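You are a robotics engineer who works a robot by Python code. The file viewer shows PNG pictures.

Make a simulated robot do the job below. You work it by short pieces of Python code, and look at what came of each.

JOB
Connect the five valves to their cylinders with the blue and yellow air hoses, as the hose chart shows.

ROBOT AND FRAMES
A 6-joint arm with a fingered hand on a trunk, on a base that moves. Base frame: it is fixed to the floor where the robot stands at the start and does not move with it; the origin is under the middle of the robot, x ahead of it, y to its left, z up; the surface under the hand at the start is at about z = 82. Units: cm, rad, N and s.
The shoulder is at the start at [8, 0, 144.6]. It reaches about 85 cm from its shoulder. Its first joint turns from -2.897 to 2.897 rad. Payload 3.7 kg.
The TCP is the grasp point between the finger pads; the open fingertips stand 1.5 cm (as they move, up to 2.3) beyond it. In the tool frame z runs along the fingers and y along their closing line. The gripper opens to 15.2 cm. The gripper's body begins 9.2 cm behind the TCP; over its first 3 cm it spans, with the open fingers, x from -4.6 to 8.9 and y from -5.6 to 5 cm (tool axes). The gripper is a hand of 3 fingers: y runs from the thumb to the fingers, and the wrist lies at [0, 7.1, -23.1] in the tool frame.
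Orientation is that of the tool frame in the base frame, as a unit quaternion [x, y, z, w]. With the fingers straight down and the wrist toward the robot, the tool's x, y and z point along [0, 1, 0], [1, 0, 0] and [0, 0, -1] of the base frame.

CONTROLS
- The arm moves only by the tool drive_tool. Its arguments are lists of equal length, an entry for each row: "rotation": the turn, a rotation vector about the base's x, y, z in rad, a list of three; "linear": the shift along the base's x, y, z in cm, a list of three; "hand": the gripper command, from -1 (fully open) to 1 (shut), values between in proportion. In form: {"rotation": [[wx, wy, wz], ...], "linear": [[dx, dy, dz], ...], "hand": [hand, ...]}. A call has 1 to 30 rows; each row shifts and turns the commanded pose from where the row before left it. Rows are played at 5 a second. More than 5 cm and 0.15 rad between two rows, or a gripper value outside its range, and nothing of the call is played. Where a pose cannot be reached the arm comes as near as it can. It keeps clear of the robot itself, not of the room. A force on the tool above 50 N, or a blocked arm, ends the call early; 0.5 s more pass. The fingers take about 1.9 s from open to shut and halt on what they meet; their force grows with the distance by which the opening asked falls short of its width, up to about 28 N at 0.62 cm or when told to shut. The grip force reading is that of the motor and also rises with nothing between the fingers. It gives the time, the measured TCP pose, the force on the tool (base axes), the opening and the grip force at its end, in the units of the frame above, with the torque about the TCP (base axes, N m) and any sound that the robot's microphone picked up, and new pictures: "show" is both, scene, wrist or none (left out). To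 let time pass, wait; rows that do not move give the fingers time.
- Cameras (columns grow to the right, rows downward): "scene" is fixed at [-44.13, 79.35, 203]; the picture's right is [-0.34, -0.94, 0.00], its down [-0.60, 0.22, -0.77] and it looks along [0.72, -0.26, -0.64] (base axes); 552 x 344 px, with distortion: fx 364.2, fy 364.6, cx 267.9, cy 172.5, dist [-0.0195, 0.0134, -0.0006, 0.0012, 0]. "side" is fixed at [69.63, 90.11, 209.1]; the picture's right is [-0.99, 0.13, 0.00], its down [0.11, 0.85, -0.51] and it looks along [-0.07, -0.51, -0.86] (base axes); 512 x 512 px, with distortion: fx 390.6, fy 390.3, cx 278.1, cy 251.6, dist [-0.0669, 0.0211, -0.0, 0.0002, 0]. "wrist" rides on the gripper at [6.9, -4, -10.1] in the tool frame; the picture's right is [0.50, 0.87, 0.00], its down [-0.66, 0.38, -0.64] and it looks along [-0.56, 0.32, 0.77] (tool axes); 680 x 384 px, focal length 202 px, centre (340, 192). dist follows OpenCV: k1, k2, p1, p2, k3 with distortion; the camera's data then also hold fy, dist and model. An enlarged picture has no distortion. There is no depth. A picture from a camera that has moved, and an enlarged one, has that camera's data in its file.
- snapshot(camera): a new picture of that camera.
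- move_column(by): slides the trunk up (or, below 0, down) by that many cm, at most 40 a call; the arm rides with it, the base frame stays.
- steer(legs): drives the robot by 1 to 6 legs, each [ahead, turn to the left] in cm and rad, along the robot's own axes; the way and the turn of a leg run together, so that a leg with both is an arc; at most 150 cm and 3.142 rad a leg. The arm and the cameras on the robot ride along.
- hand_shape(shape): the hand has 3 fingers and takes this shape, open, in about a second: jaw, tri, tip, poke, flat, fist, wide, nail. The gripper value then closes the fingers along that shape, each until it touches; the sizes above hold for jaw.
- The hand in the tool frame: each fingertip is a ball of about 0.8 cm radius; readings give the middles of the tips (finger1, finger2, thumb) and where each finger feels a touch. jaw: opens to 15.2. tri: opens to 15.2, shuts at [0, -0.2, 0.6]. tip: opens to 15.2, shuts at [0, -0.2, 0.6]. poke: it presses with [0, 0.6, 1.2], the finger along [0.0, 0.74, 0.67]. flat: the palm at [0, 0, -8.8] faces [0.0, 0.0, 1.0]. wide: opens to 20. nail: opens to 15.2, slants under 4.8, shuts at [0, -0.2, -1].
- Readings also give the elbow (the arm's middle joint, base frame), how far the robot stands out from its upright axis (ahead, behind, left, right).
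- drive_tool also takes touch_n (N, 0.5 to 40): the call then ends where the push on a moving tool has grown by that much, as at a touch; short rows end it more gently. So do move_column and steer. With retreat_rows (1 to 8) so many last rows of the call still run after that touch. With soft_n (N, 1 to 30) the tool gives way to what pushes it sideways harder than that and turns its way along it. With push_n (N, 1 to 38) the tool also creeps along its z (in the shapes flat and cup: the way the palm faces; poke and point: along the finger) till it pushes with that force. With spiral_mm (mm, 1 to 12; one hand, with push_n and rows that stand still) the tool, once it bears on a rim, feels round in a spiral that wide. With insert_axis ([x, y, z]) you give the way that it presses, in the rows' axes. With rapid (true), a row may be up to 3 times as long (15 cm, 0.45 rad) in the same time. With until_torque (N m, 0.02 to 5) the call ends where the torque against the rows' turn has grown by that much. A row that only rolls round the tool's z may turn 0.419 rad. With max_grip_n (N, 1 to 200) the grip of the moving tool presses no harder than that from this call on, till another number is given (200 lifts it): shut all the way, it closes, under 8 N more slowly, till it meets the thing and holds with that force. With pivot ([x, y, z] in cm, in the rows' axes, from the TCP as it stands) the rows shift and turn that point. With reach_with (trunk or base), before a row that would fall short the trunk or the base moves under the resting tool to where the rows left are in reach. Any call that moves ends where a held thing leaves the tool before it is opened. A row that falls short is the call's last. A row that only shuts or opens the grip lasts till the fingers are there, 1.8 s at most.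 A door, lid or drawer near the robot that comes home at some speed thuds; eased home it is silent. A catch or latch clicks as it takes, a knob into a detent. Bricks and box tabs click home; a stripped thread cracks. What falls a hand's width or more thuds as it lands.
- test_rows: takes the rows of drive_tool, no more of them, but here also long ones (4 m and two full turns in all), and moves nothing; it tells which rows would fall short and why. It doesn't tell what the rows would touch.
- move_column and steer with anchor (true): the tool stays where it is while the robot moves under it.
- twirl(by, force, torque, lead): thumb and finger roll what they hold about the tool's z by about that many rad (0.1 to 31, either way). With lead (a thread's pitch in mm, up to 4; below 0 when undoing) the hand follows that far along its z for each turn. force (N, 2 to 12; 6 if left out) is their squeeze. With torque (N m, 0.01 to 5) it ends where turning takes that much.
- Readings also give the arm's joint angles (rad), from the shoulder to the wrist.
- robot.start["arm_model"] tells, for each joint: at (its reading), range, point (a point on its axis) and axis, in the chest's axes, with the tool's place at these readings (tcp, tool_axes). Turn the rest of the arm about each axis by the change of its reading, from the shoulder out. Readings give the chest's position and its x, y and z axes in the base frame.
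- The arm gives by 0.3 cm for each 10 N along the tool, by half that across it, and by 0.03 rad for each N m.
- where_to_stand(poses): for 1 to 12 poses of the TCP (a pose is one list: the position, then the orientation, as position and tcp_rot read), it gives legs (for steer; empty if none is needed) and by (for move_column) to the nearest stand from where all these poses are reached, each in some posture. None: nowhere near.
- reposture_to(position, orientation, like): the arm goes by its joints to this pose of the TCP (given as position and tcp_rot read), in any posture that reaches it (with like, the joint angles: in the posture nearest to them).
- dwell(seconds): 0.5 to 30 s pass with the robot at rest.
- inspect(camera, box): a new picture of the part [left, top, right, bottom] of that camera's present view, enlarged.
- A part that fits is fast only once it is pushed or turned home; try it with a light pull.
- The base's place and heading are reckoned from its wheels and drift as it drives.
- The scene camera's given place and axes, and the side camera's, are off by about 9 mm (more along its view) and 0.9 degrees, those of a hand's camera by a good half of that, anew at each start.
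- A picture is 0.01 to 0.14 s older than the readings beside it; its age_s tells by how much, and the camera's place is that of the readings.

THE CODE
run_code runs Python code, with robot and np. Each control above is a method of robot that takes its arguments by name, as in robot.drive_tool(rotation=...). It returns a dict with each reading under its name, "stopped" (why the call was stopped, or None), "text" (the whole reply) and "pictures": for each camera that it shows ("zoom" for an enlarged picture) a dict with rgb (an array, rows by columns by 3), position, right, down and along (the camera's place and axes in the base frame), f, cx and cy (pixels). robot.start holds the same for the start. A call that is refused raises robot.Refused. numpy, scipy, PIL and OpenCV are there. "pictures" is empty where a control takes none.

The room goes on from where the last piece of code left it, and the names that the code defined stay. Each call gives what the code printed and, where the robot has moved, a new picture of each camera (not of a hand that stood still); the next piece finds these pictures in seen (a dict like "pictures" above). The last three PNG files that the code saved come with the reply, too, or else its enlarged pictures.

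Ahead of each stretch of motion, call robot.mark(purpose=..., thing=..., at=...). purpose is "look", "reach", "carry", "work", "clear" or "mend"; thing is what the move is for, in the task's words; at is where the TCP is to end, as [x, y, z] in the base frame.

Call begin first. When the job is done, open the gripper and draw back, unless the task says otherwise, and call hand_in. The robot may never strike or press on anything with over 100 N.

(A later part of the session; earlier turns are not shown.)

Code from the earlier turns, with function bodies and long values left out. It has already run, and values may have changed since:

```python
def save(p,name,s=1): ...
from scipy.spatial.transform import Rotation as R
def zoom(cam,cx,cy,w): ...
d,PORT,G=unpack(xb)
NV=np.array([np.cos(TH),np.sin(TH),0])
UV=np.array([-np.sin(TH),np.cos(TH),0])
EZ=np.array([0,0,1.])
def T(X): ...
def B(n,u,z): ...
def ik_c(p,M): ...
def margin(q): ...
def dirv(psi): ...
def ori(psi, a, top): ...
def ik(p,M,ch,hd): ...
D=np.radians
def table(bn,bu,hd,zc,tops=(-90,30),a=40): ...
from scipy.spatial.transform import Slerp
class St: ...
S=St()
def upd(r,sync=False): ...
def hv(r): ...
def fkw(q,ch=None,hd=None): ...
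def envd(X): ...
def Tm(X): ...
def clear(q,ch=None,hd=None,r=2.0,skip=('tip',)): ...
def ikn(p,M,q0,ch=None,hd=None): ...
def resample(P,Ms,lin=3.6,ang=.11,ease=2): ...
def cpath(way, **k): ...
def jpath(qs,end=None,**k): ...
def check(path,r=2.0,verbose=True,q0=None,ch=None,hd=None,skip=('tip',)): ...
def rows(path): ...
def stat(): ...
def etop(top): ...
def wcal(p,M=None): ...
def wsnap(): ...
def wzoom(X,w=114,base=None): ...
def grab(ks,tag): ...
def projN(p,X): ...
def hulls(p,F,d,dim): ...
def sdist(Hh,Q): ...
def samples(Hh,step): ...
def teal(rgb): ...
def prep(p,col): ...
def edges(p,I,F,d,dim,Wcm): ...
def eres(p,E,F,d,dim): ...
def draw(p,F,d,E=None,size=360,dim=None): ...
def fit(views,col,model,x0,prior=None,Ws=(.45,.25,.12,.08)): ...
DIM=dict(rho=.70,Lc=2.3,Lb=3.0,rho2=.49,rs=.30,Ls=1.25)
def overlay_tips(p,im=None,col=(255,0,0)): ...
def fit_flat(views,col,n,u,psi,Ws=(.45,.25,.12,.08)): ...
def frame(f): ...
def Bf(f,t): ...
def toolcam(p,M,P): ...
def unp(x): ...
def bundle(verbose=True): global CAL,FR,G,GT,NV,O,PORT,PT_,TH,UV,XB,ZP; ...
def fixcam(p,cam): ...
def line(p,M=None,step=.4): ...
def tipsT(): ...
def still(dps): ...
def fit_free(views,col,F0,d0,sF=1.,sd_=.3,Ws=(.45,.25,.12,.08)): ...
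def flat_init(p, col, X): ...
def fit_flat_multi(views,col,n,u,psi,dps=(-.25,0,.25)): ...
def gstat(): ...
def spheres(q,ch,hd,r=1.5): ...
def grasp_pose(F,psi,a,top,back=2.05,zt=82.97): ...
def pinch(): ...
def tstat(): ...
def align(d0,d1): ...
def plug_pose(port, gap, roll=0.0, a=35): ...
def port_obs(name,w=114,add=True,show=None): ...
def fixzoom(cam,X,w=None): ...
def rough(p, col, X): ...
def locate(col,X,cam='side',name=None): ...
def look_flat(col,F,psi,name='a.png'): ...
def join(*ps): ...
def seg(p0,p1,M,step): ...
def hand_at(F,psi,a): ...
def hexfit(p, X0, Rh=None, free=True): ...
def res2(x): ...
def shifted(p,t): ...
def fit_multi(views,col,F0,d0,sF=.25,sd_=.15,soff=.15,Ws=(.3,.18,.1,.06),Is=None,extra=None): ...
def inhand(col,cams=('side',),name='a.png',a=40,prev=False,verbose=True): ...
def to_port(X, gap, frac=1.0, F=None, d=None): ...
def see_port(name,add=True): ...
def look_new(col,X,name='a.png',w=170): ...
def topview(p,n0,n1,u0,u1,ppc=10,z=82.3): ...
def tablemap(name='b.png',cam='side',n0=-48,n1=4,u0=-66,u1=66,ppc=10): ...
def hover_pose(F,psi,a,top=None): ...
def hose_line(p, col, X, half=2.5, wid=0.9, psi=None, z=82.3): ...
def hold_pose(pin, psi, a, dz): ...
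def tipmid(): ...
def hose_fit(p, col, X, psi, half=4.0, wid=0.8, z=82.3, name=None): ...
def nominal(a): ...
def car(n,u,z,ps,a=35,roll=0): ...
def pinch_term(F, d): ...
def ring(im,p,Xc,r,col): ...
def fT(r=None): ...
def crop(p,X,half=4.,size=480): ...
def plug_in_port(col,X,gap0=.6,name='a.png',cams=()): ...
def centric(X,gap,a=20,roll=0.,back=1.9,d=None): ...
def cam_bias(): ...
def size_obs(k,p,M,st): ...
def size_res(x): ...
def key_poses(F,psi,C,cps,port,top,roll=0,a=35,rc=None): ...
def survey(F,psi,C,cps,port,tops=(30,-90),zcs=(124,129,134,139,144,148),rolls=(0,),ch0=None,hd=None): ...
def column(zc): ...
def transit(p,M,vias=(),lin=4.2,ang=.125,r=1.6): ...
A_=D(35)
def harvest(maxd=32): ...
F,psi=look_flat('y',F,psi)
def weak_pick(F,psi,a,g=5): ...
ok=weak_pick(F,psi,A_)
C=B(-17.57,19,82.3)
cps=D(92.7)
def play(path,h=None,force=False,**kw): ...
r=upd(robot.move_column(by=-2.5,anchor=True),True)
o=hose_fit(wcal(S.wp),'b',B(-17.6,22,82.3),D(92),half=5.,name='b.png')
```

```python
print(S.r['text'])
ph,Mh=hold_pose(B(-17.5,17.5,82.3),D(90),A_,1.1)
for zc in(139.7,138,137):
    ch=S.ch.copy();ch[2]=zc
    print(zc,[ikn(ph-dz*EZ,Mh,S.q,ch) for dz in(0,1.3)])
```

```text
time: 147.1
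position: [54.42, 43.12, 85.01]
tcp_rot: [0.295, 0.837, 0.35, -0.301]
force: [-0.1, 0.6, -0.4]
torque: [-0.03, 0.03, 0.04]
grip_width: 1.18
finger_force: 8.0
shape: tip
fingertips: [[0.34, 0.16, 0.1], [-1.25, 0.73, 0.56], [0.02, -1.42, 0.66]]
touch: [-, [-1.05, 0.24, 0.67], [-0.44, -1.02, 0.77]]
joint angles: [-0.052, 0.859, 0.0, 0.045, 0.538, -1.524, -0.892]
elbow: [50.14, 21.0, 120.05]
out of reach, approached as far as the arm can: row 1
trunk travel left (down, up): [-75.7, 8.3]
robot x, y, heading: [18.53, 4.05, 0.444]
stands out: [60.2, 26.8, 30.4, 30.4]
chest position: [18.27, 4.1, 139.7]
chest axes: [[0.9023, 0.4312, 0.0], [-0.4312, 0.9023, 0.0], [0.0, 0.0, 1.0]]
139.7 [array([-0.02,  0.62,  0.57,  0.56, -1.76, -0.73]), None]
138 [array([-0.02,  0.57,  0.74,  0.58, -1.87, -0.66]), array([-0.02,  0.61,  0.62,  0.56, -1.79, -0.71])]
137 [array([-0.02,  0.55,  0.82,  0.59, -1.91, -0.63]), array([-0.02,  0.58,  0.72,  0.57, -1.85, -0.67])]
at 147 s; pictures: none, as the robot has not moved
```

```python
ph,Mh=hold_pose(B(-17.9,17.3,82.3),D(90),A_,1.3)
robot.mark(purpose='carry',thing='yellow hose plug',at=ph.tolist())
play(line(ph,Mh,.6),force=True);stat()
r=upd(robot.move_column(by=-2.2,anchor=True));print(r['stopped'],[l for l in r['text'].split('\n') if 'reach' in l]);stat();tstat()
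```

```text
SHORT: ['out of reach, approached as far as the arm can: row 2 (row 2: joint 3 at its end (1 is at the shoulder); short by 0.5 cm and 0.017 rad)']
T [-17.85  18.18  85.04] err [0. 0. 0.] 0.000 F [-0.66 -0.1  -0.6 ] q [-0.04  0.85  0.07  0.55 -1.54 -0.89] zc 139.71 tips r [0.38 1.45 1.42] z [0.1  0.56 0.66] grip 7.8 
None ['out of reach, approached as far as the arm can: row 1']
T [-17.86  18.39  85.02] err [-0.07  0.2  -0.02] 0.000 F [ 0.42 -0.98  0.8 ] q [-0.04  0.86  0.04  0.55 -1.53 -0.89] zc 139.55 tips r [0.38 1.45 1.42] z [0.1  0.56 0.66] grip 8.2 
F [ 0.42 -0.98  0.8 ] w 1.18 g 8.2 tips r [0.38 1.45 1.42] z [0.1  0.56 0.66] touch [None, [-1.03, 0.21, 0.71], [-0.36, -0.96, 0.67]] 
 tips [[-17.9, 18.68, 85.27], [-16.61, 18.49, 84.1], [-19.11, 18.49, 84.08]] touch [[-17.17, 18.55, 83.97], [-18.52, 18.46, 83.99]]
at 148 s; pictures: scene, wrist, side
```

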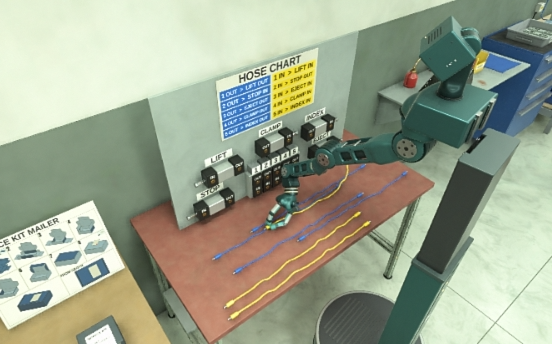

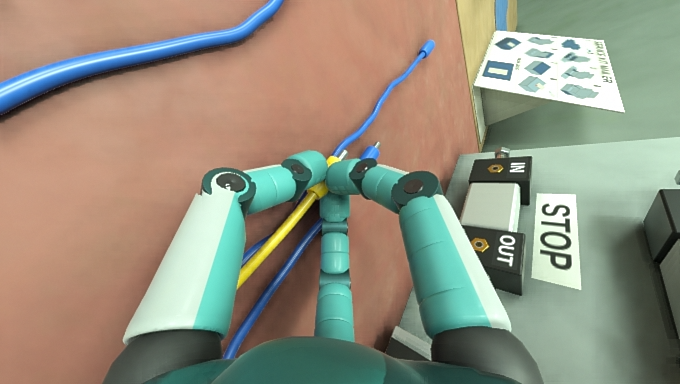

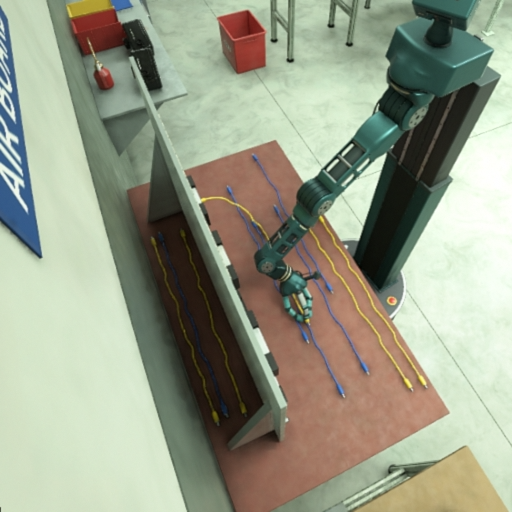

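```python
upd(S.r,True)
print(ik(S.p,S.M,S.ch,S.hd))
ph,Mh=hold_pose(B(-17.6,16.5,82.3),D(90),A_,3.0)
w,l=rows((np.array([ph]),np.array([Mh])))
print(robot.test_rows(rotation=w.tolist(),linear=l.tolist(),hand=[S.h])['text'])
qt=max(ik(ph,Mh,S.ch,S.hd),key=lambda q:-np.abs(q-S.q).sum());print(qt)
for t in np.linspace(0,1,7):
    p_,M_,_=fkw(S.q+(qt-S.q)*t);print(T(p_))
```

```text
[array([-0.04,  0.7 ,  0.42,  0.55, -1.71, -0.78]), array([-0.04,  0.7 ,  0.42, -2.59,  1.71,  2.36])]
would fall short: row 1 (row 1: joint 3 at its end (1 is at the shoulder); short by 2.6 cm and 0.035 rad; another posture of the arm reaches the last pose; with reach_with the robot looks for a place from which the rows are in reach)
fingertips at the last pose, as now bent (base frame): [[55.7, 41.4, 87.1], [57.0, 41.6, 85.9], [54.6, 40.8, 86.0]]
[ 0.    0.56  0.77  0.57 -1.9  -0.67]
[-17.78  18.28  85.02]
[-17.26  18.14  85.08]
[-16.94  17.94  85.26]
[-16.82  17.66  85.54]
[-16.88  17.33  85.93]
[-17.15  16.93  86.4 ]
[-17.6   16.47  86.96]
at 148 s; pictures: scene, wrist, side
```

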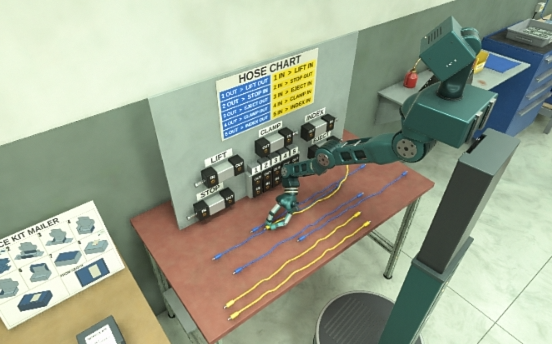

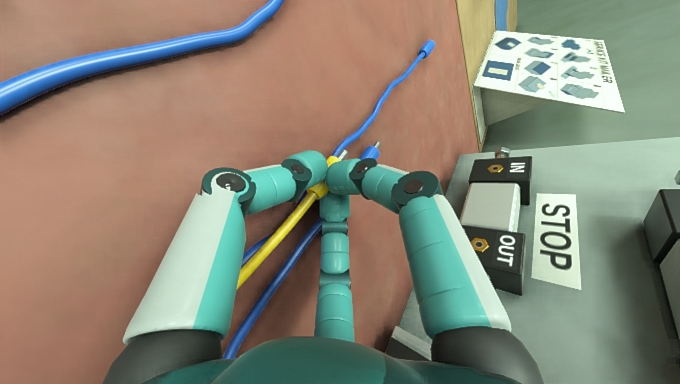

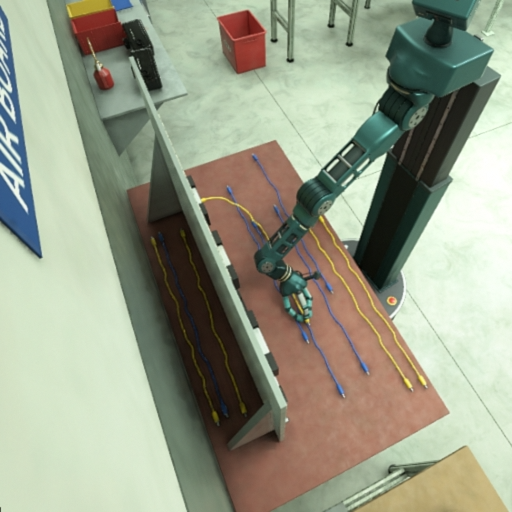

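```python
ph,Mh=hold_pose(B(-17.45,17.3,82.3),D(91),A_,1.7)
qt=max(ik(ph,Mh,S.ch,S.hd),key=lambda q:-np.abs(q-S.q).sum());print(qt)
robot.mark(purpose='mend',thing='yellow hose plug',at=ph.tolist())
r=upd(robot.reposture_to(position=ph.tolist(),orientation=R.from_matrix(Mh).as_quat().tolist(),like=[qt[0],qt[1],0,*qt[2:]]));S.cp=ph.copy();S.cM=Mh.copy();print(r['stopped']);stat();tstat()
if S.q[2]>.4:
    r=upd(robot.move_column(by=-2.0,anchor=True));print(r['stopped'],[l for l in r['text'].split('\n') if 'reach' in l]);stat();tstat()
F_,d_=inhand('y',cams=(),a=35)
```

```text
[-0.02  0.63  0.58  0.55 -1.79 -0.73]
None
T [-17.48  17.21  85.64] err [-0.01 -0.06 -0.02] 0.004 F [ 0.77 -0.88 -0.8 ] q [-0.01  0.63  0.59  0.55 -1.8  -0.73] zc 139.53 tips r [0.86 1.54 1.51] z [0.28 0.65 0.53] grip 3.9 
F [ 0.77 -0.88 -0.8 ] w 1.38 g 3.9 tips r [0.86 1.54 1.51] z [0.28 0.65 0.53] touch [None, [-1.21, 0.15, 0.73], [-0.5, -0.95, 0.7]] 
 tips [[-17.43, 17.94, 86.18], [-16.15, 17.33, 84.63], [-18.79, 17.19, 84.73]] touch [[-16.75, 17.27, 84.42], [-18.05, 17.26, 84.5]]
None []
T [-17.52  17.16  85.63] err [-0.03 -0.12 -0.03] 0.005 F [ 1.11 -0.47  0.4 ] q [-0.01  0.58  0.78  0.57 -1.92 -0.66] zc 137.42 tips r [0.86 1.54 1.51] z [0.28 0.65 0.53] grip 4.0 
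F [ 1.11 -0.47  0.4 ] w 1.38 g 4.0 tips r [0.86 1.54 1.51] z [0.28 0.65 0.53] touch [None, [-1.23, 0.06, 0.76], [-0.46, -1.03, 0.63]] 
 tips [[-17.46, 17.89, 86.18], [-16.19, 17.28, 84.61], [-18.83, 17.14, 84.72]] touch [[-16.86, 17.21, 84.34], [-18.18, 17.14, 84.52]]
in hand: moved [-0.19 -0.07 -0.13] turned 3.0 beta 37.9 inl [35] | yaw 91.7 pitch 3.0 tip [-17.57  20.27  84.37] offs []
at 151 s; pictures: scene, wrist, side, a.png
```

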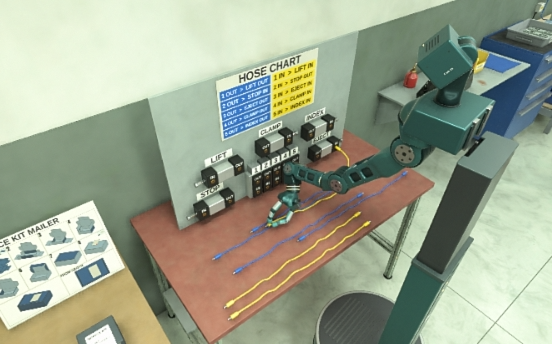

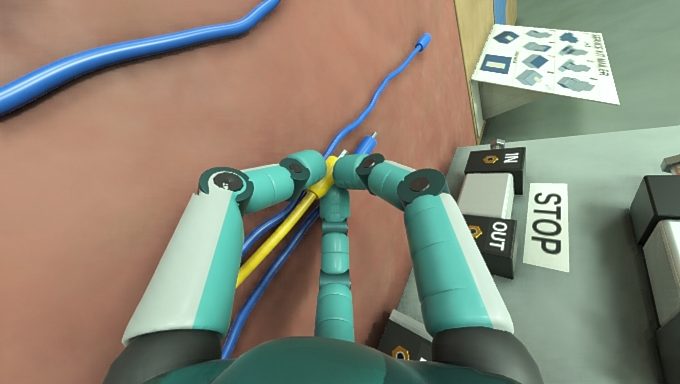

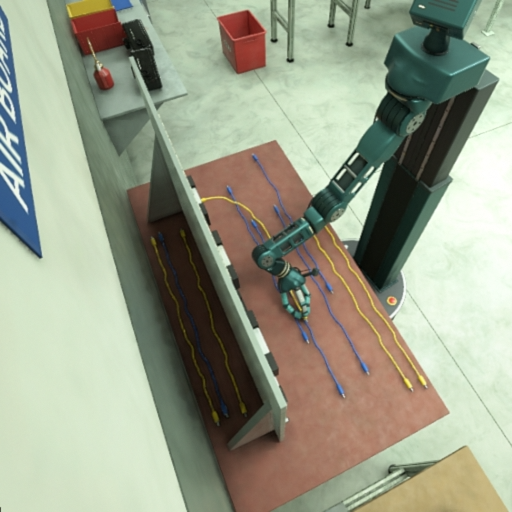

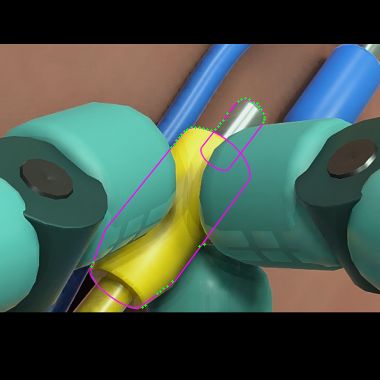

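```python
def belly(g=3,zend=82.95):
    z=np.sort(tipsT()[:,2])[:2].mean();dz=z-zend
    p1=S.cp-max(0,dz-.75)*EZ;p2=S.cp-dz*EZ
    path=join(line(p1,None,.45),seg(p1,p2,S.cM,.15)) if dz>.8 else line(p2,None,.15)
    r=play(path,max_grip_n=g,touch_n=7);print('pressed',bool(r['stopped']),end=' ');tstat()
robot.mark(purpose='work',thing='yellow hose plug',at=(S.cp-1.7*EZ).tolist())
belly()
S.sink=0.05;F_,d_=inhand('y',cams=(),a=35)
```

```text
pressed True F [ 0.17 -2.05  4.3 ] w 1.32 g 2.9 tips r [0.92 1.38 1.51] z [0.31 0.59 0.53] touch [None, [-1.13, 0.2, 0.53], [-0.41, -1.02, 0.7]] 
 tips [[-17.09, 17.9, 84.94], [-15.88, 17.26, 83.49], [-18.41, 17.11, 83.44]] touch [[-16.36, 17.07, 83.34], [-17.78, 17.19, 83.25]]
in hand: moved [-0.3  -0.22  0.17] turned 3.3 beta 38.3 inl [37] | yaw 90.6 pitch 3.5 tip [-17.19  20.37  83.05] offs []
at 153 s; pictures: scene, wrist, side, a.png
```

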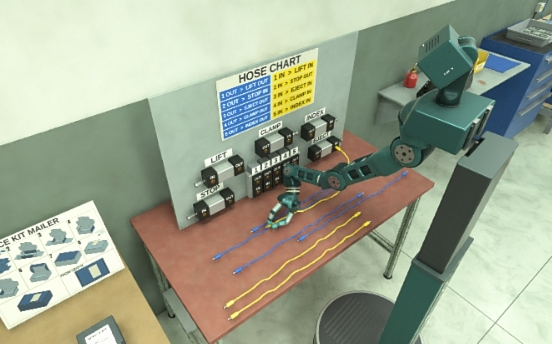

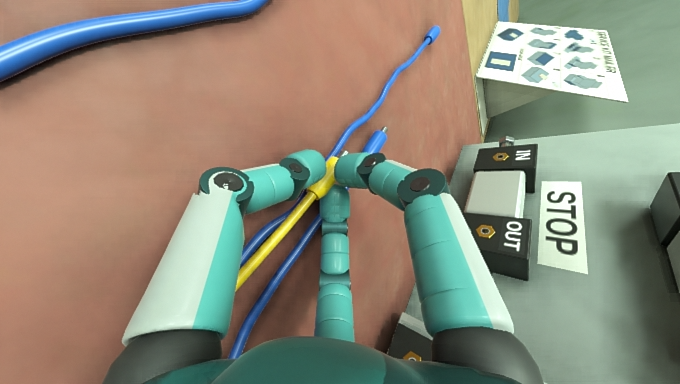

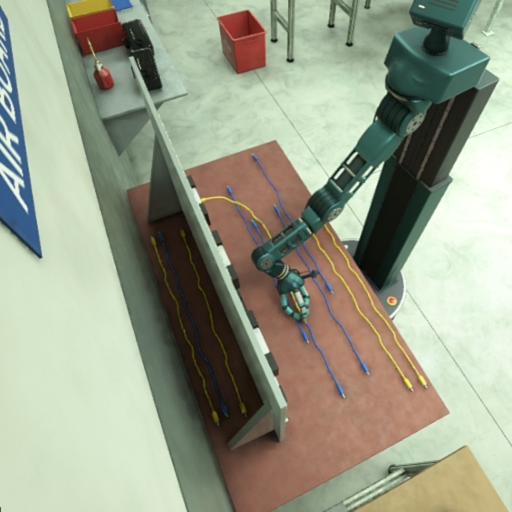

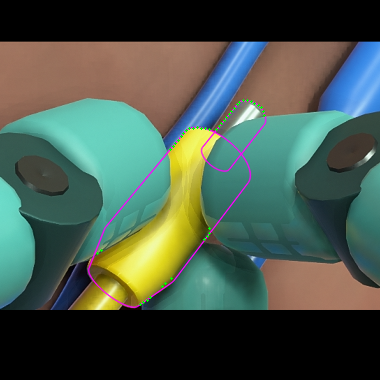

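```python
stat();print(S.r['text'])
X=B(-17.3,16,83)
a=crop(fixzoom('side',X,100),X,8,520);b=crop(fixzoom('scene',X,100),X,8,520);save(np.hstack([a,b]),'b.png')
S.wp=wsnap();save(wcal(zoom('wrist',320,190,220)),'a.png')
```

```text
T [-17.1   17.12  84.36] err [0. 0. 0.] 0.000 F [ 0.17 -2.05  4.3 ] q [-0.01  0.62  0.64  0.56 -1.84 -0.71] zc 137.43 tips r [0.92 1.38 1.51] z [0.31 0.59 0.53] grip 2.9 
time: 153.0
position: [55.98, 41.93, 84.36]
tcp_rot: [0.31, 0.83, 0.358, -0.294]
force: [0.8, -1.9, 4.3]
torque: [-0.02, -0.06, -0.02]
grip_width: 1.32
finger_force: 2.9
shape: tip
fingertips: [[0.79, 0.48, 0.31], [-1.17, 0.73, 0.59], [0.01, -1.51, 0.53]]
touch: [-, [-1.13, 0.2, 0.53], [-0.41, -1.02, 0.7]]
joint angles: [-0.01, 0.62, 0.0, 0.644, 0.557, -1.836, -0.712]
elbow: [45.44, 17.51, 111.84]
joints allow a turn about the tool's z of: [0.175, -2.443]
trunk travel left (down, up): [-73.5, 10.5]
robot x, y, heading: [18.53, 4.06, 0.444]
stands out: [60.0, 26.8, 30.4, 30.4]
chest position: [18.11, 4.02, 137.43]
chest axes: [[0.9023, 0.4312, 0.0001], [-0.4312, 0.9023, 0.0002], [0.0, -0.0002, 1.0]]
stopped in row 8: the force on the tool changed by as much as was asked; the commanded pose now lies on the row's line, as far along as the tool got
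at 153 s; pictures: b.png, a.png
```

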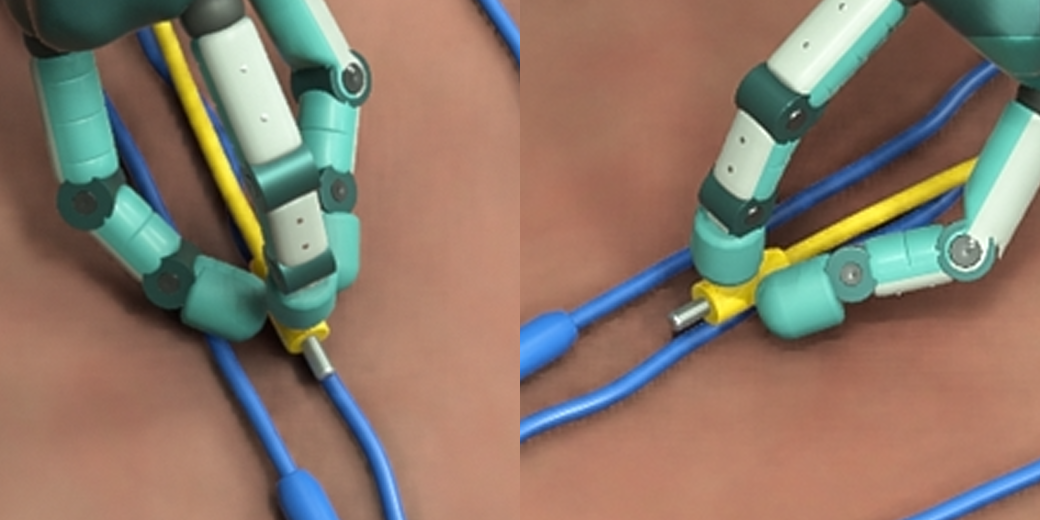

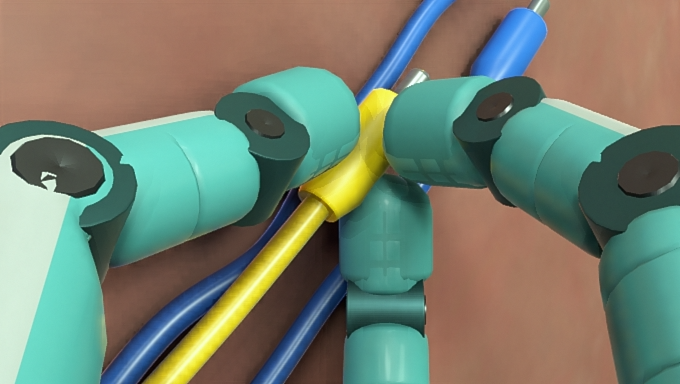

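```python
S.sink=.35;nominal(36)
pp,Mp=plug_pose('3I',2.5,0,35)
way=[(S.cp+1.6*EZ,S.cM),car(-13.5,14,85.3,62),car(-8,5,85.9,22),(pp,Mp)]
path=cpath(way,lin=1.6,ang=.06);o=check(path,1.5)
print([ (round(ikn(p,M,S.q)[2],2)) for p,M in way])
if o and o[0]>.03:
    robot.mark(purpose='carry',thing='yellow hose plug to valve 3 IN',at=pp.tolist())
    play(path,max_grip_n=6);stat();tstat()
    X=see_port('3I');F_,d_=inhand('y',cams=('scene',),a=36)
    save(S.wp,'b.png',2)
```

```text
rows 30 joint margin 0.07 max step 0.10 clear (1.9, 'finger', 'table', 0) end q [ 0.13  0.14  1.55  0.63 -1.22  0.68]
[np.float64(0.77), np.float64(1.27), np.float64(1.57), np.float64(1.55)]
T [-6.09  0.29 87.32] err [-0.36  0.18  0.11] 0.002 F [-0.03  0.22  0.2 ] q [ 0.12  0.13  1.56  0.63 -1.21  0.68] zc 137.43 tips r [0.92 1.38 1.51] z [0.31 0.59 0.53] grip 3.3 
F [-0.03  0.22  0.2 ] w 1.23 g 3.3 tips r [0.92 1.38 1.51] z [0.31 0.59 0.53] touch [None, [-1.2, -0.01, 0.77], [-0.49, -0.99, 0.83]] 
 tips [[-5.3, 0.27, 87.89], [-6.0, -0.93, 86.45], [-6.1, 1.6, 86.4]] touch [[-6.08, -0.31, 86.02], [-5.96, 0.9, 86.09]]
3I seen [ 0.26  0.12 85.89] model [ 0.    0.   85.93] e 1.08 n 173
in hand: moved [-0.05 -0.09  0.12] turned 5.7 beta 41.5 inl [36, 15] | yaw 1.5 pitch 5.5 tip [-2.74  0.37 86.01] offs [array([-0.07,  0.07, -0.1 ])]
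at 159 s; pictures: scene, wrist, side, a.png, b.png
```

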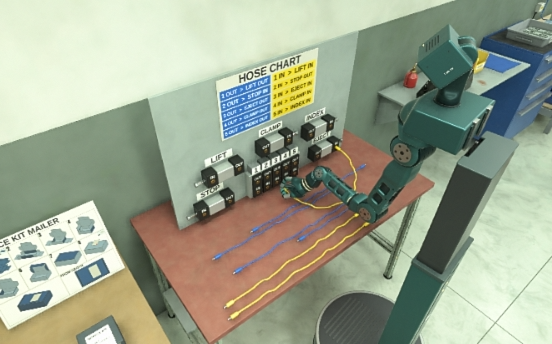

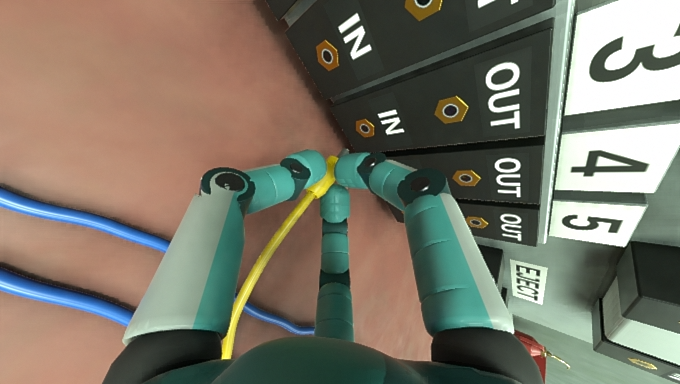

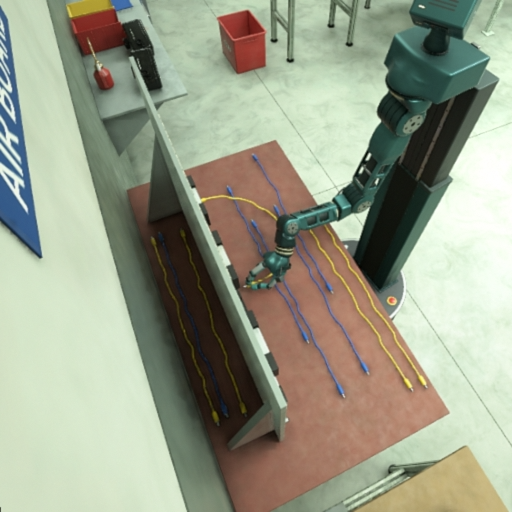

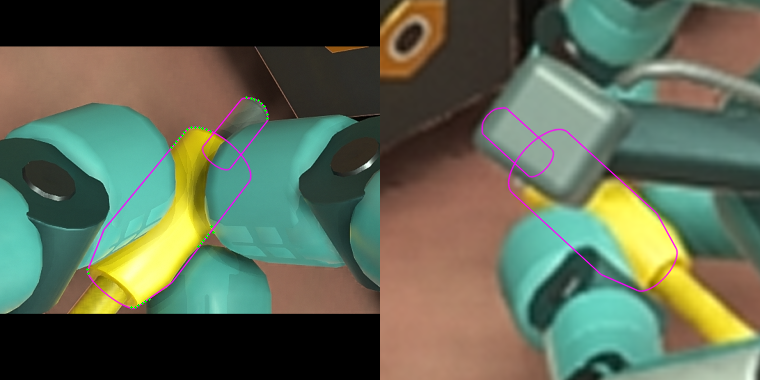

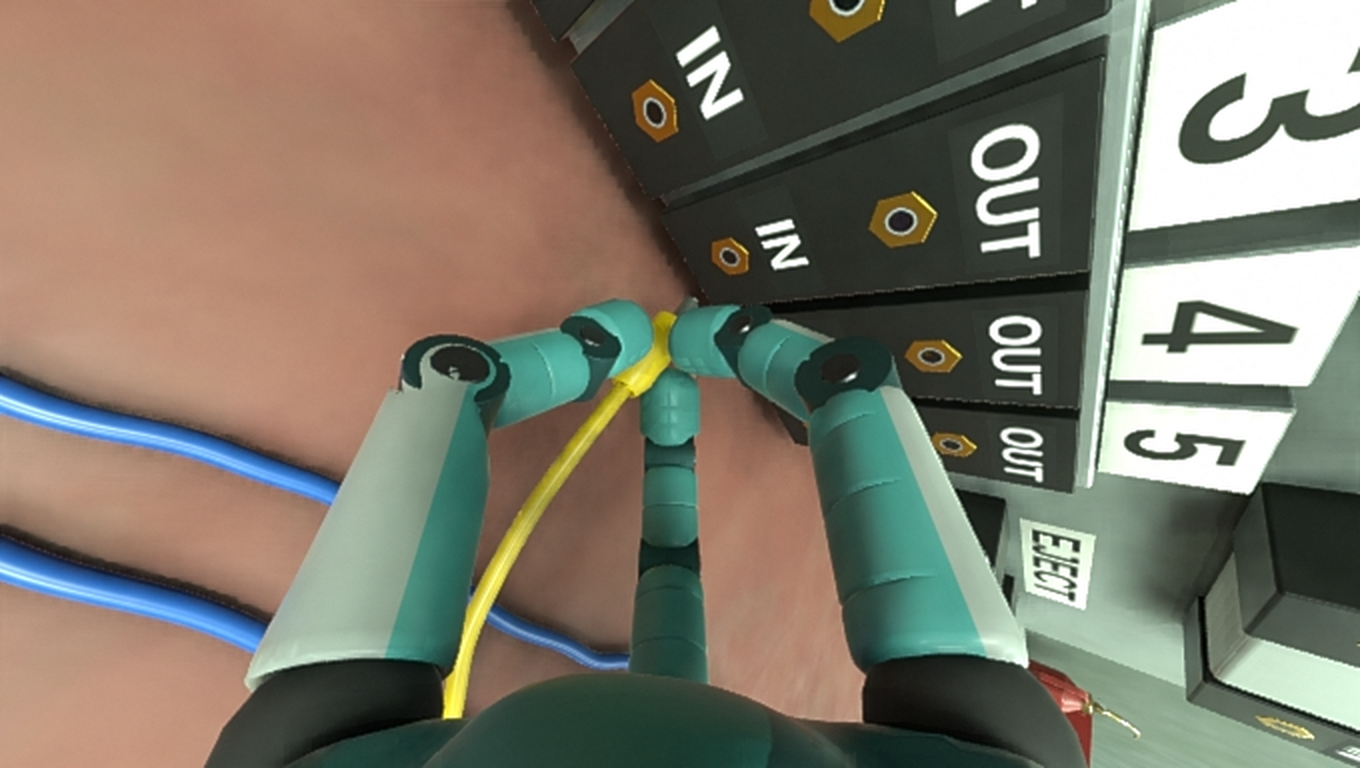

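```python
F_,d_=inhand('y',cams=(),a=38,name=None)
def port_X(name):
    X=see_port(name);c=wcal(S.wp)['position'];v=(X-c)/np.linalg.norm(X-c)
    return X-v*.5*(T(X)[0]-PT_[name][0])/(v@NV)
def rel(X):
    F=S.p+S.M@S.Ft;d=S.M@S.dt;tip=F+d*DIM['Ls'];e=X-tip;return np.array([e@NV,e@UV,e[2]])
X=port_X('3I');print(T(X),rel(X))
pn,Mn=to_port(X,.6)
robot.mark(purpose='carry',thing='yellow hose plug to valve 3 IN',at=pn.tolist())
play(line(pn,Mn,.6));stat();gstat()
X=port_X('3I');F_,d_=inhand('y',cams=(),prev=True);print(T(X),rel(X))
save(wcal(zoom('wrist',345,160,114)),'b.png')
```

```text
in hand: moved [-0.1  -0.13  0.15] turned 3.8 beta 41.5 inl [37] | yaw 1.4 pitch 5.5 tip [-2.75  0.37 86.01] offs []
3I seen [ 0.27  0.12 85.88] model [ 0.    0.   85.93] e 1.08 n 173
[ 0.13  0.19 86.  ] [ 2.88 -0.18 -0.01]
T [-3.66  0.05 87.36] err [-0.31  0.06 -0.16] 0.002 F [ 0.03 -0.22  0.1 ] q [ 0.12  0.25  1.46  0.6  -1.29  0.78] zc 137.43 tips r [0.92 1.38 1.51] z [0.31 0.59 0.53] grip 3.3 
F [ 0.03 -0.22  0.1 ] w 1.23 g 3.3 tips r [0.92 1.38 1.51] z [0.31 0.59 0.53] touch [None, [-1.18, 0.14, 0.83], [-0.54, -0.99, 0.8]] 
3I seen [ 0.21  0.05 85.72] model [ 0.    0.   85.93] e 1.23 n 171
in hand: moved [ 0.04  0.01 -0.08] turned 1.9 beta 43.4 inl [43] | yaw 0.4 pitch 1.8 tip [-0.49  0.09 85.86] offs []
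[ 0.11  0.13 85.87] [0.6  0.05 0.01]
at 161 s; pictures: scene, wrist, side, a.png, b.png
```

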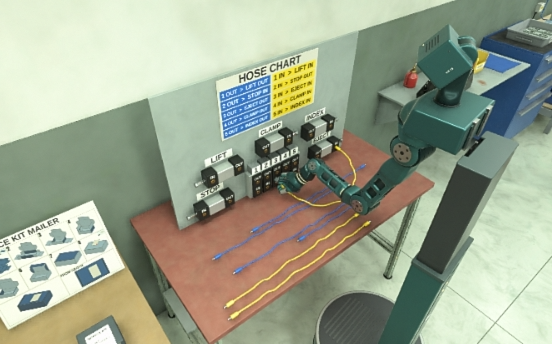

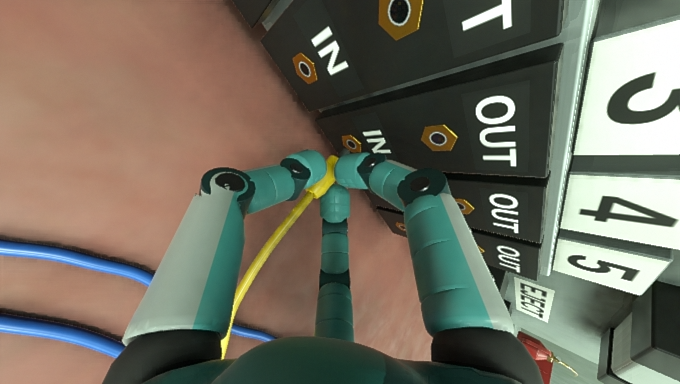

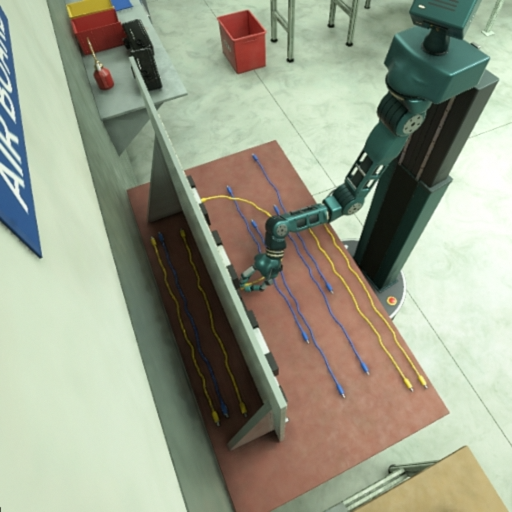

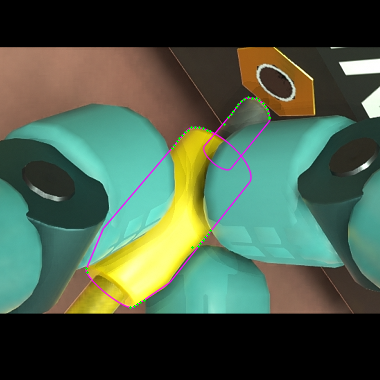

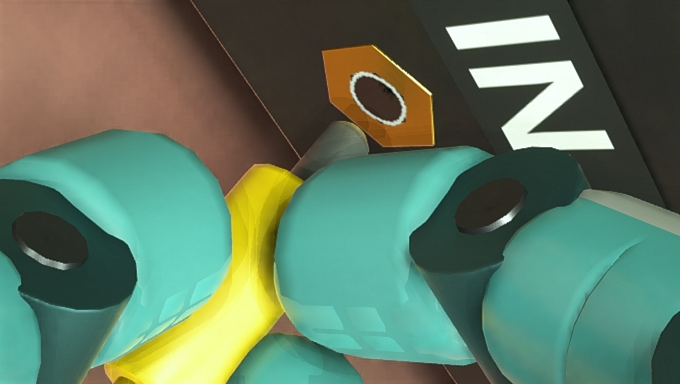

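```python
def enter(X,depth=.55,tn=2.5):
    pn,Mn=to_port(X,rel(X)[0]*.6);p2=pn+(rel(X)[0]*.6+depth)*NV
    r=play(join(line(pn,Mn,.25),seg(pn,p2,Mn,.17),(np.array([p2]),np.array([Mn]))),touch_n=tn);print('entered, stopped',bool(r['stopped']),end=' ');gstat()
robot.mark(purpose='work',thing='yellow hose plug into valve 3 IN',at=(S.cp+1.15*NV).tolist())
p0=S.p.copy();enter(X);print(T(S.p)-T(p0))
S.wp=wsnap();F_,d_=inhand('y',cams=(),prev=True,name=None);print(rel(X))
o=plug_in_port('y',X,.7)
save(wcal(zoom('wrist',345,160,114)),'b.png')
```

```text
entered, stopped False F [-0.29  0.09  0.4 ] w 1.08 g 2.8 tips r [0.75 1.19 1.13] z [0.41 0.51 0.54] touch [None, [-1.1, -0.02, 1.36], [-0.56, -0.95, 0.9]] 
[1.27 0.1  0.26]
in hand: moved [-0.12 -0.29 -0.5 ] turned 16.4 beta 59.8 inl [27] | yaw 1.8 pitch 16.4 tip [ 0.16  0.42 86.54] offs []
[-0.05 -0.29 -0.67]
gap 0.96 yaw -0.6 pitch 11.9 inl [27]
at 163 s; pictures: scene, wrist, side, a.png, b.png
```

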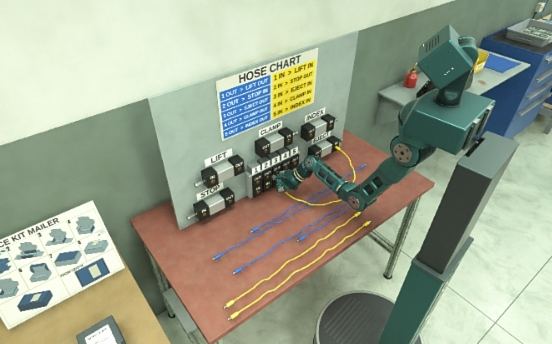

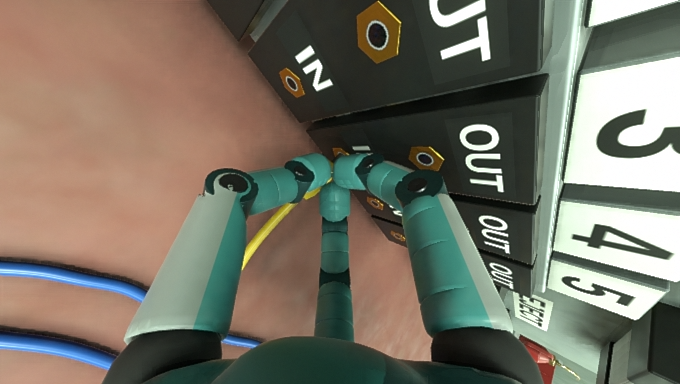

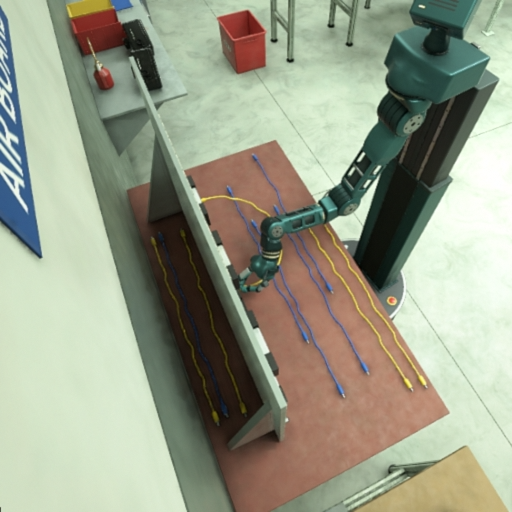

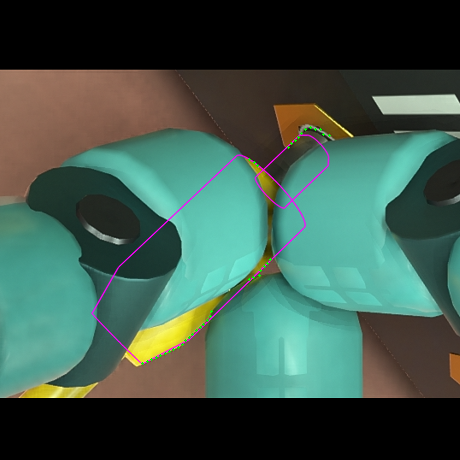

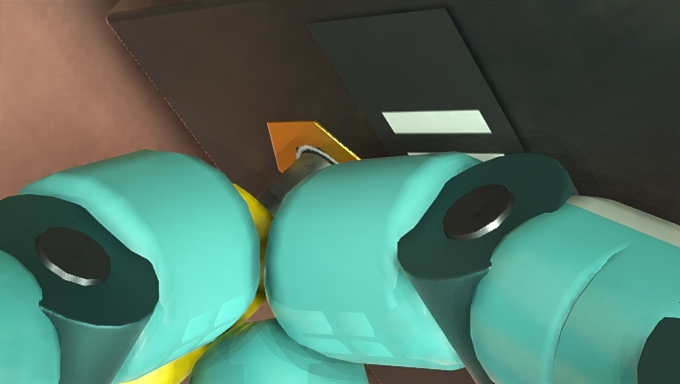

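```python
tstat();stat()
Xp=PORT['3I']-2*NV
a=crop(fixzoom('scene',Xp,60),Xp,5,520);b=crop(fixzoom('side',Xp,60),Xp,5,520);save(np.hstack([a,b]),'b.png')
save(wcal(zoom('wrist',320,185,150)),'a.png')
```

```text
F [-0.29  0.09  0.4 ] w 1.08 g 2.8 tips r [0.75 1.19 1.13] z [0.41 0.51 0.54] touch [None, [-1.1, -0.02, 1.36], [-0.56, -0.95, 0.9]] 
 tips [[-1.57, 0.19, 87.88], [-2.46, -0.87, 86.83], [-2.33, 1.15, 86.86]] touch [[-2.07, -0.39, 85.99], [-2.37, 0.7, 86.3]]
T [-2.38  0.15 87.62] err [-0.24  0.11 -0.01] 0.004 F [-0.29  0.09  0.4 ] q [ 0.12  0.3   1.41  0.59 -1.31  0.81] zc 137.43 tips r [0.75 1.19 1.13] z [0.41 0.51 0.54] grip 2.8
at 163 s; pictures: b.png, a.png
```

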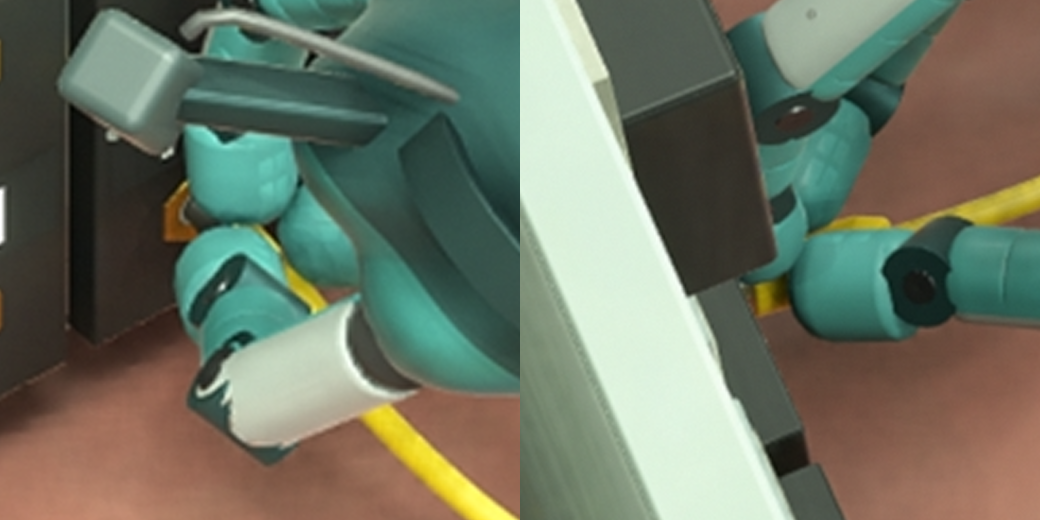

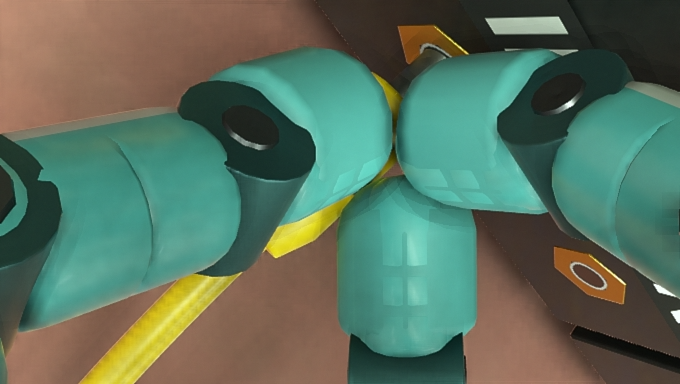

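```python
def regrasp_open(X,gap=.7,a=22,roll=0,dz=0.,r=2.2,back=1.9):
    pc,Mc=centric(X+dz*EZ,gap,a,roll,back);off=S.cp-S.p;pc=pc+off
    p0=S.cp.copy();M0=S.cM.copy();p1=p0-.55*NV+.1*EZ
    path=join(still([0*EZ,0*EZ]),seg(p0,p1,M0,.3));n0=len(path[0])
    n=max(4,int(np.ceil(R.from_matrix(Mc@M0.T).magnitude()/.07)));t=np.arange(1,n+1)/n
    P=p1+np.outer(t,pc-p1)-.25*np.outer(np.sin(np.pi*t),NV)+.25*np.outer(np.sin(np.pi*t),EZ);path=join(path,(P,Slerp([0,1],R.from_matrix([M0,Mc]))(t).as_matrix()))
    H=[hv(1.6)]*2+[hv(1.9)]*(n0-2)+[hv(r)]*n
    check(path,r);return play(path,H)
robot.mark(purpose='reach',thing='yellow hose plug in valve 3 IN',at=centric(X,.7,22)[0].tolist())
regrasp_open(X,.75,dz=.15);tstat()
S.wp=wsnap();X=port_X('3I');F_,d_,gap=plug_in_port('y',X,.7)
print(T(X),T(F_),'tips centre',tipsT().mean(0))
save(wcal(zoom('wrist',335,170,130)),'b.png')
```

```text
rows 10 joint margin 0.69 max step 0.11 clear (0.1, 'finger', 'valves', 0) end q [ 0.13  0.14  1.34  0.81 -0.87  0.33]
F [ 0.5   0.57 -0.9 ] w 2.71 g 0.1 tips r [2.27 2.21 2.29] z [0.55 0.69 0.6 ] touch None 
 tips [[-1.77, 0.18, 88.08], [-2.91, -1.86, 84.9], [-3.01, 2.02, 84.87]] touch None
3I seen [ 0.18 -0.04 85.94] model [ 0.    0.   85.93] e 0.60 n 97
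gap 1.10 yaw 1.3 pitch 13.1 inl [98]
[ 0.09  0.02 86.01] [-1.01  0.09 85.85] tips centre [-2.56  0.11 85.95]
at 166 s; pictures: scene, wrist, side, a.png, b.png
```

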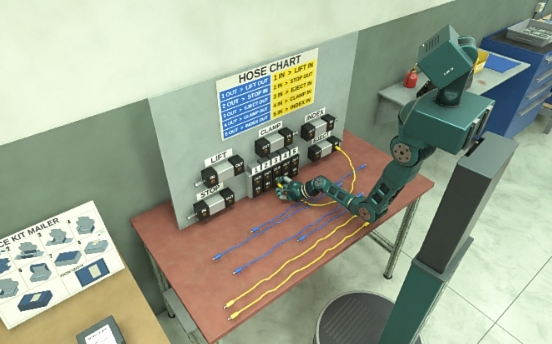

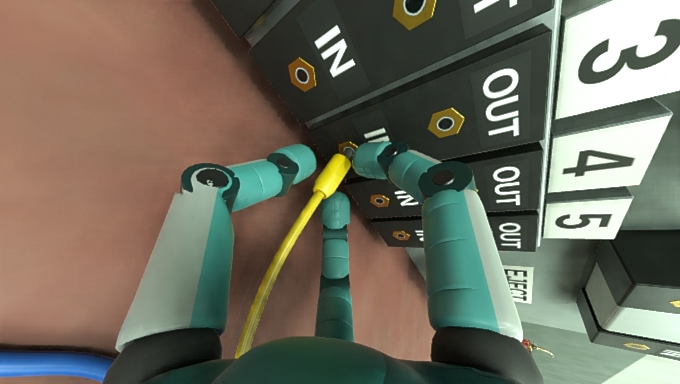

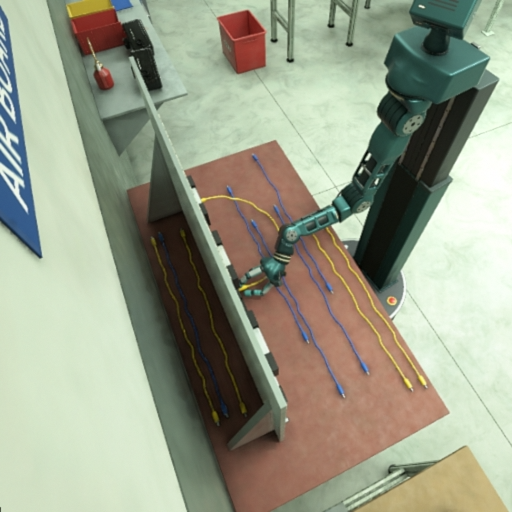

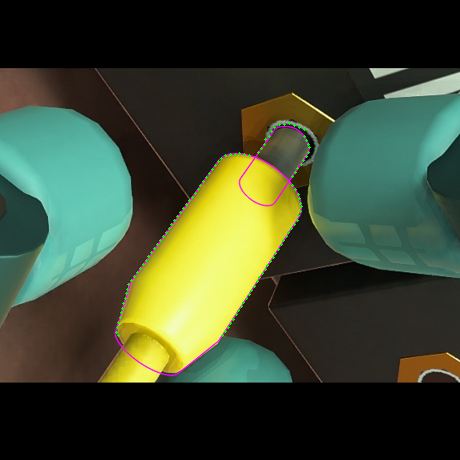

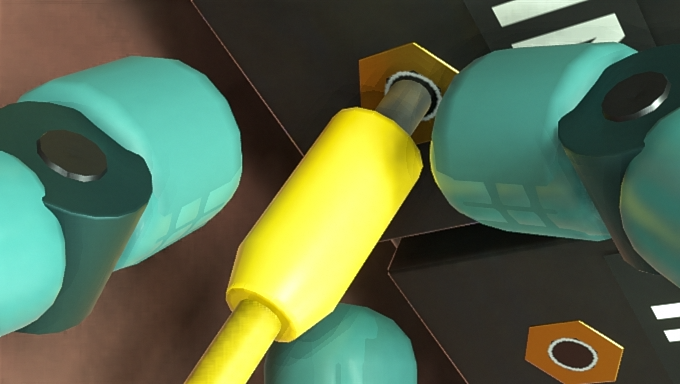

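```python
c=F_-1.85*d_;ctr=S.p+S.M@np.array([0,0,.6]);dp=c-ctr;print('shift',[dp@NV,dp@UV,dp[2]])
dp[2]+=.05
play(join(still([dp/2,dp/2]),(np.array([S.cp+dp]*4),np.array([S.cM]*4))),[hv(1.9),hv(1.8)]+[hv(1.15)]*4,max_grip_n=12);tstat()
up=(X-c)[2]-.05;print('up',up)
play(still([up/3*EZ+.03*NV]*3+[0*EZ]));tstat()
S.wp=wsnap();F_,d_,gap=plug_in_port('y',X,.9)
save(wcal(zoom('wrist',335,170,130)),'b.png')
```

```text
shift [np.float64(-0.2381081503072275), np.float64(-0.005733458767123632), np.float64(-0.531648568462856)]
F [-0.63 -0.64  2.3 ] w 2.03 g 11.6 tips r [1.46 1.19 1.42] z [0.36 0.39 0.4 ] touch [[1.12, 0.58, 1.13], [-0.74, 0.29, 0.31], [-0.1, -0.76, 0.33]] 
 tips [[-2.52, 0.15, 86.98], [-3.26, -0.84, 85.03], [-3.26, 1.44, 85.0]] touch [[-1.88, 0.24, 86.5], [-3.29, -0.45, 85.18], [-3.26, 0.78, 85.19]]
up 0.5225947855583655
F [-1.67 -0.61 -0.8 ] w 1.95 g 12.2 tips r [1.41 1.19 1.42] z [0.43 0.39 0.4 ] touch [[0.78, 0.51, 0.75], [-0.7, 0.33, 0.31], [-0.03, -0.79, 0.33]] 
 tips [[-2.48, 0.04, 87.33], [-3.28, -0.94, 85.46], [-3.28, 1.34, 85.43]] touch [[-2.36, 0.03, 86.76], [-3.28, -0.56, 85.66], [-3.26, 0.74, 85.66]]
gap 1.29 yaw -2.2 pitch 1.9 inl [40]
at 169 s; pictures: scene, wrist, side, a.png, b.png
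```

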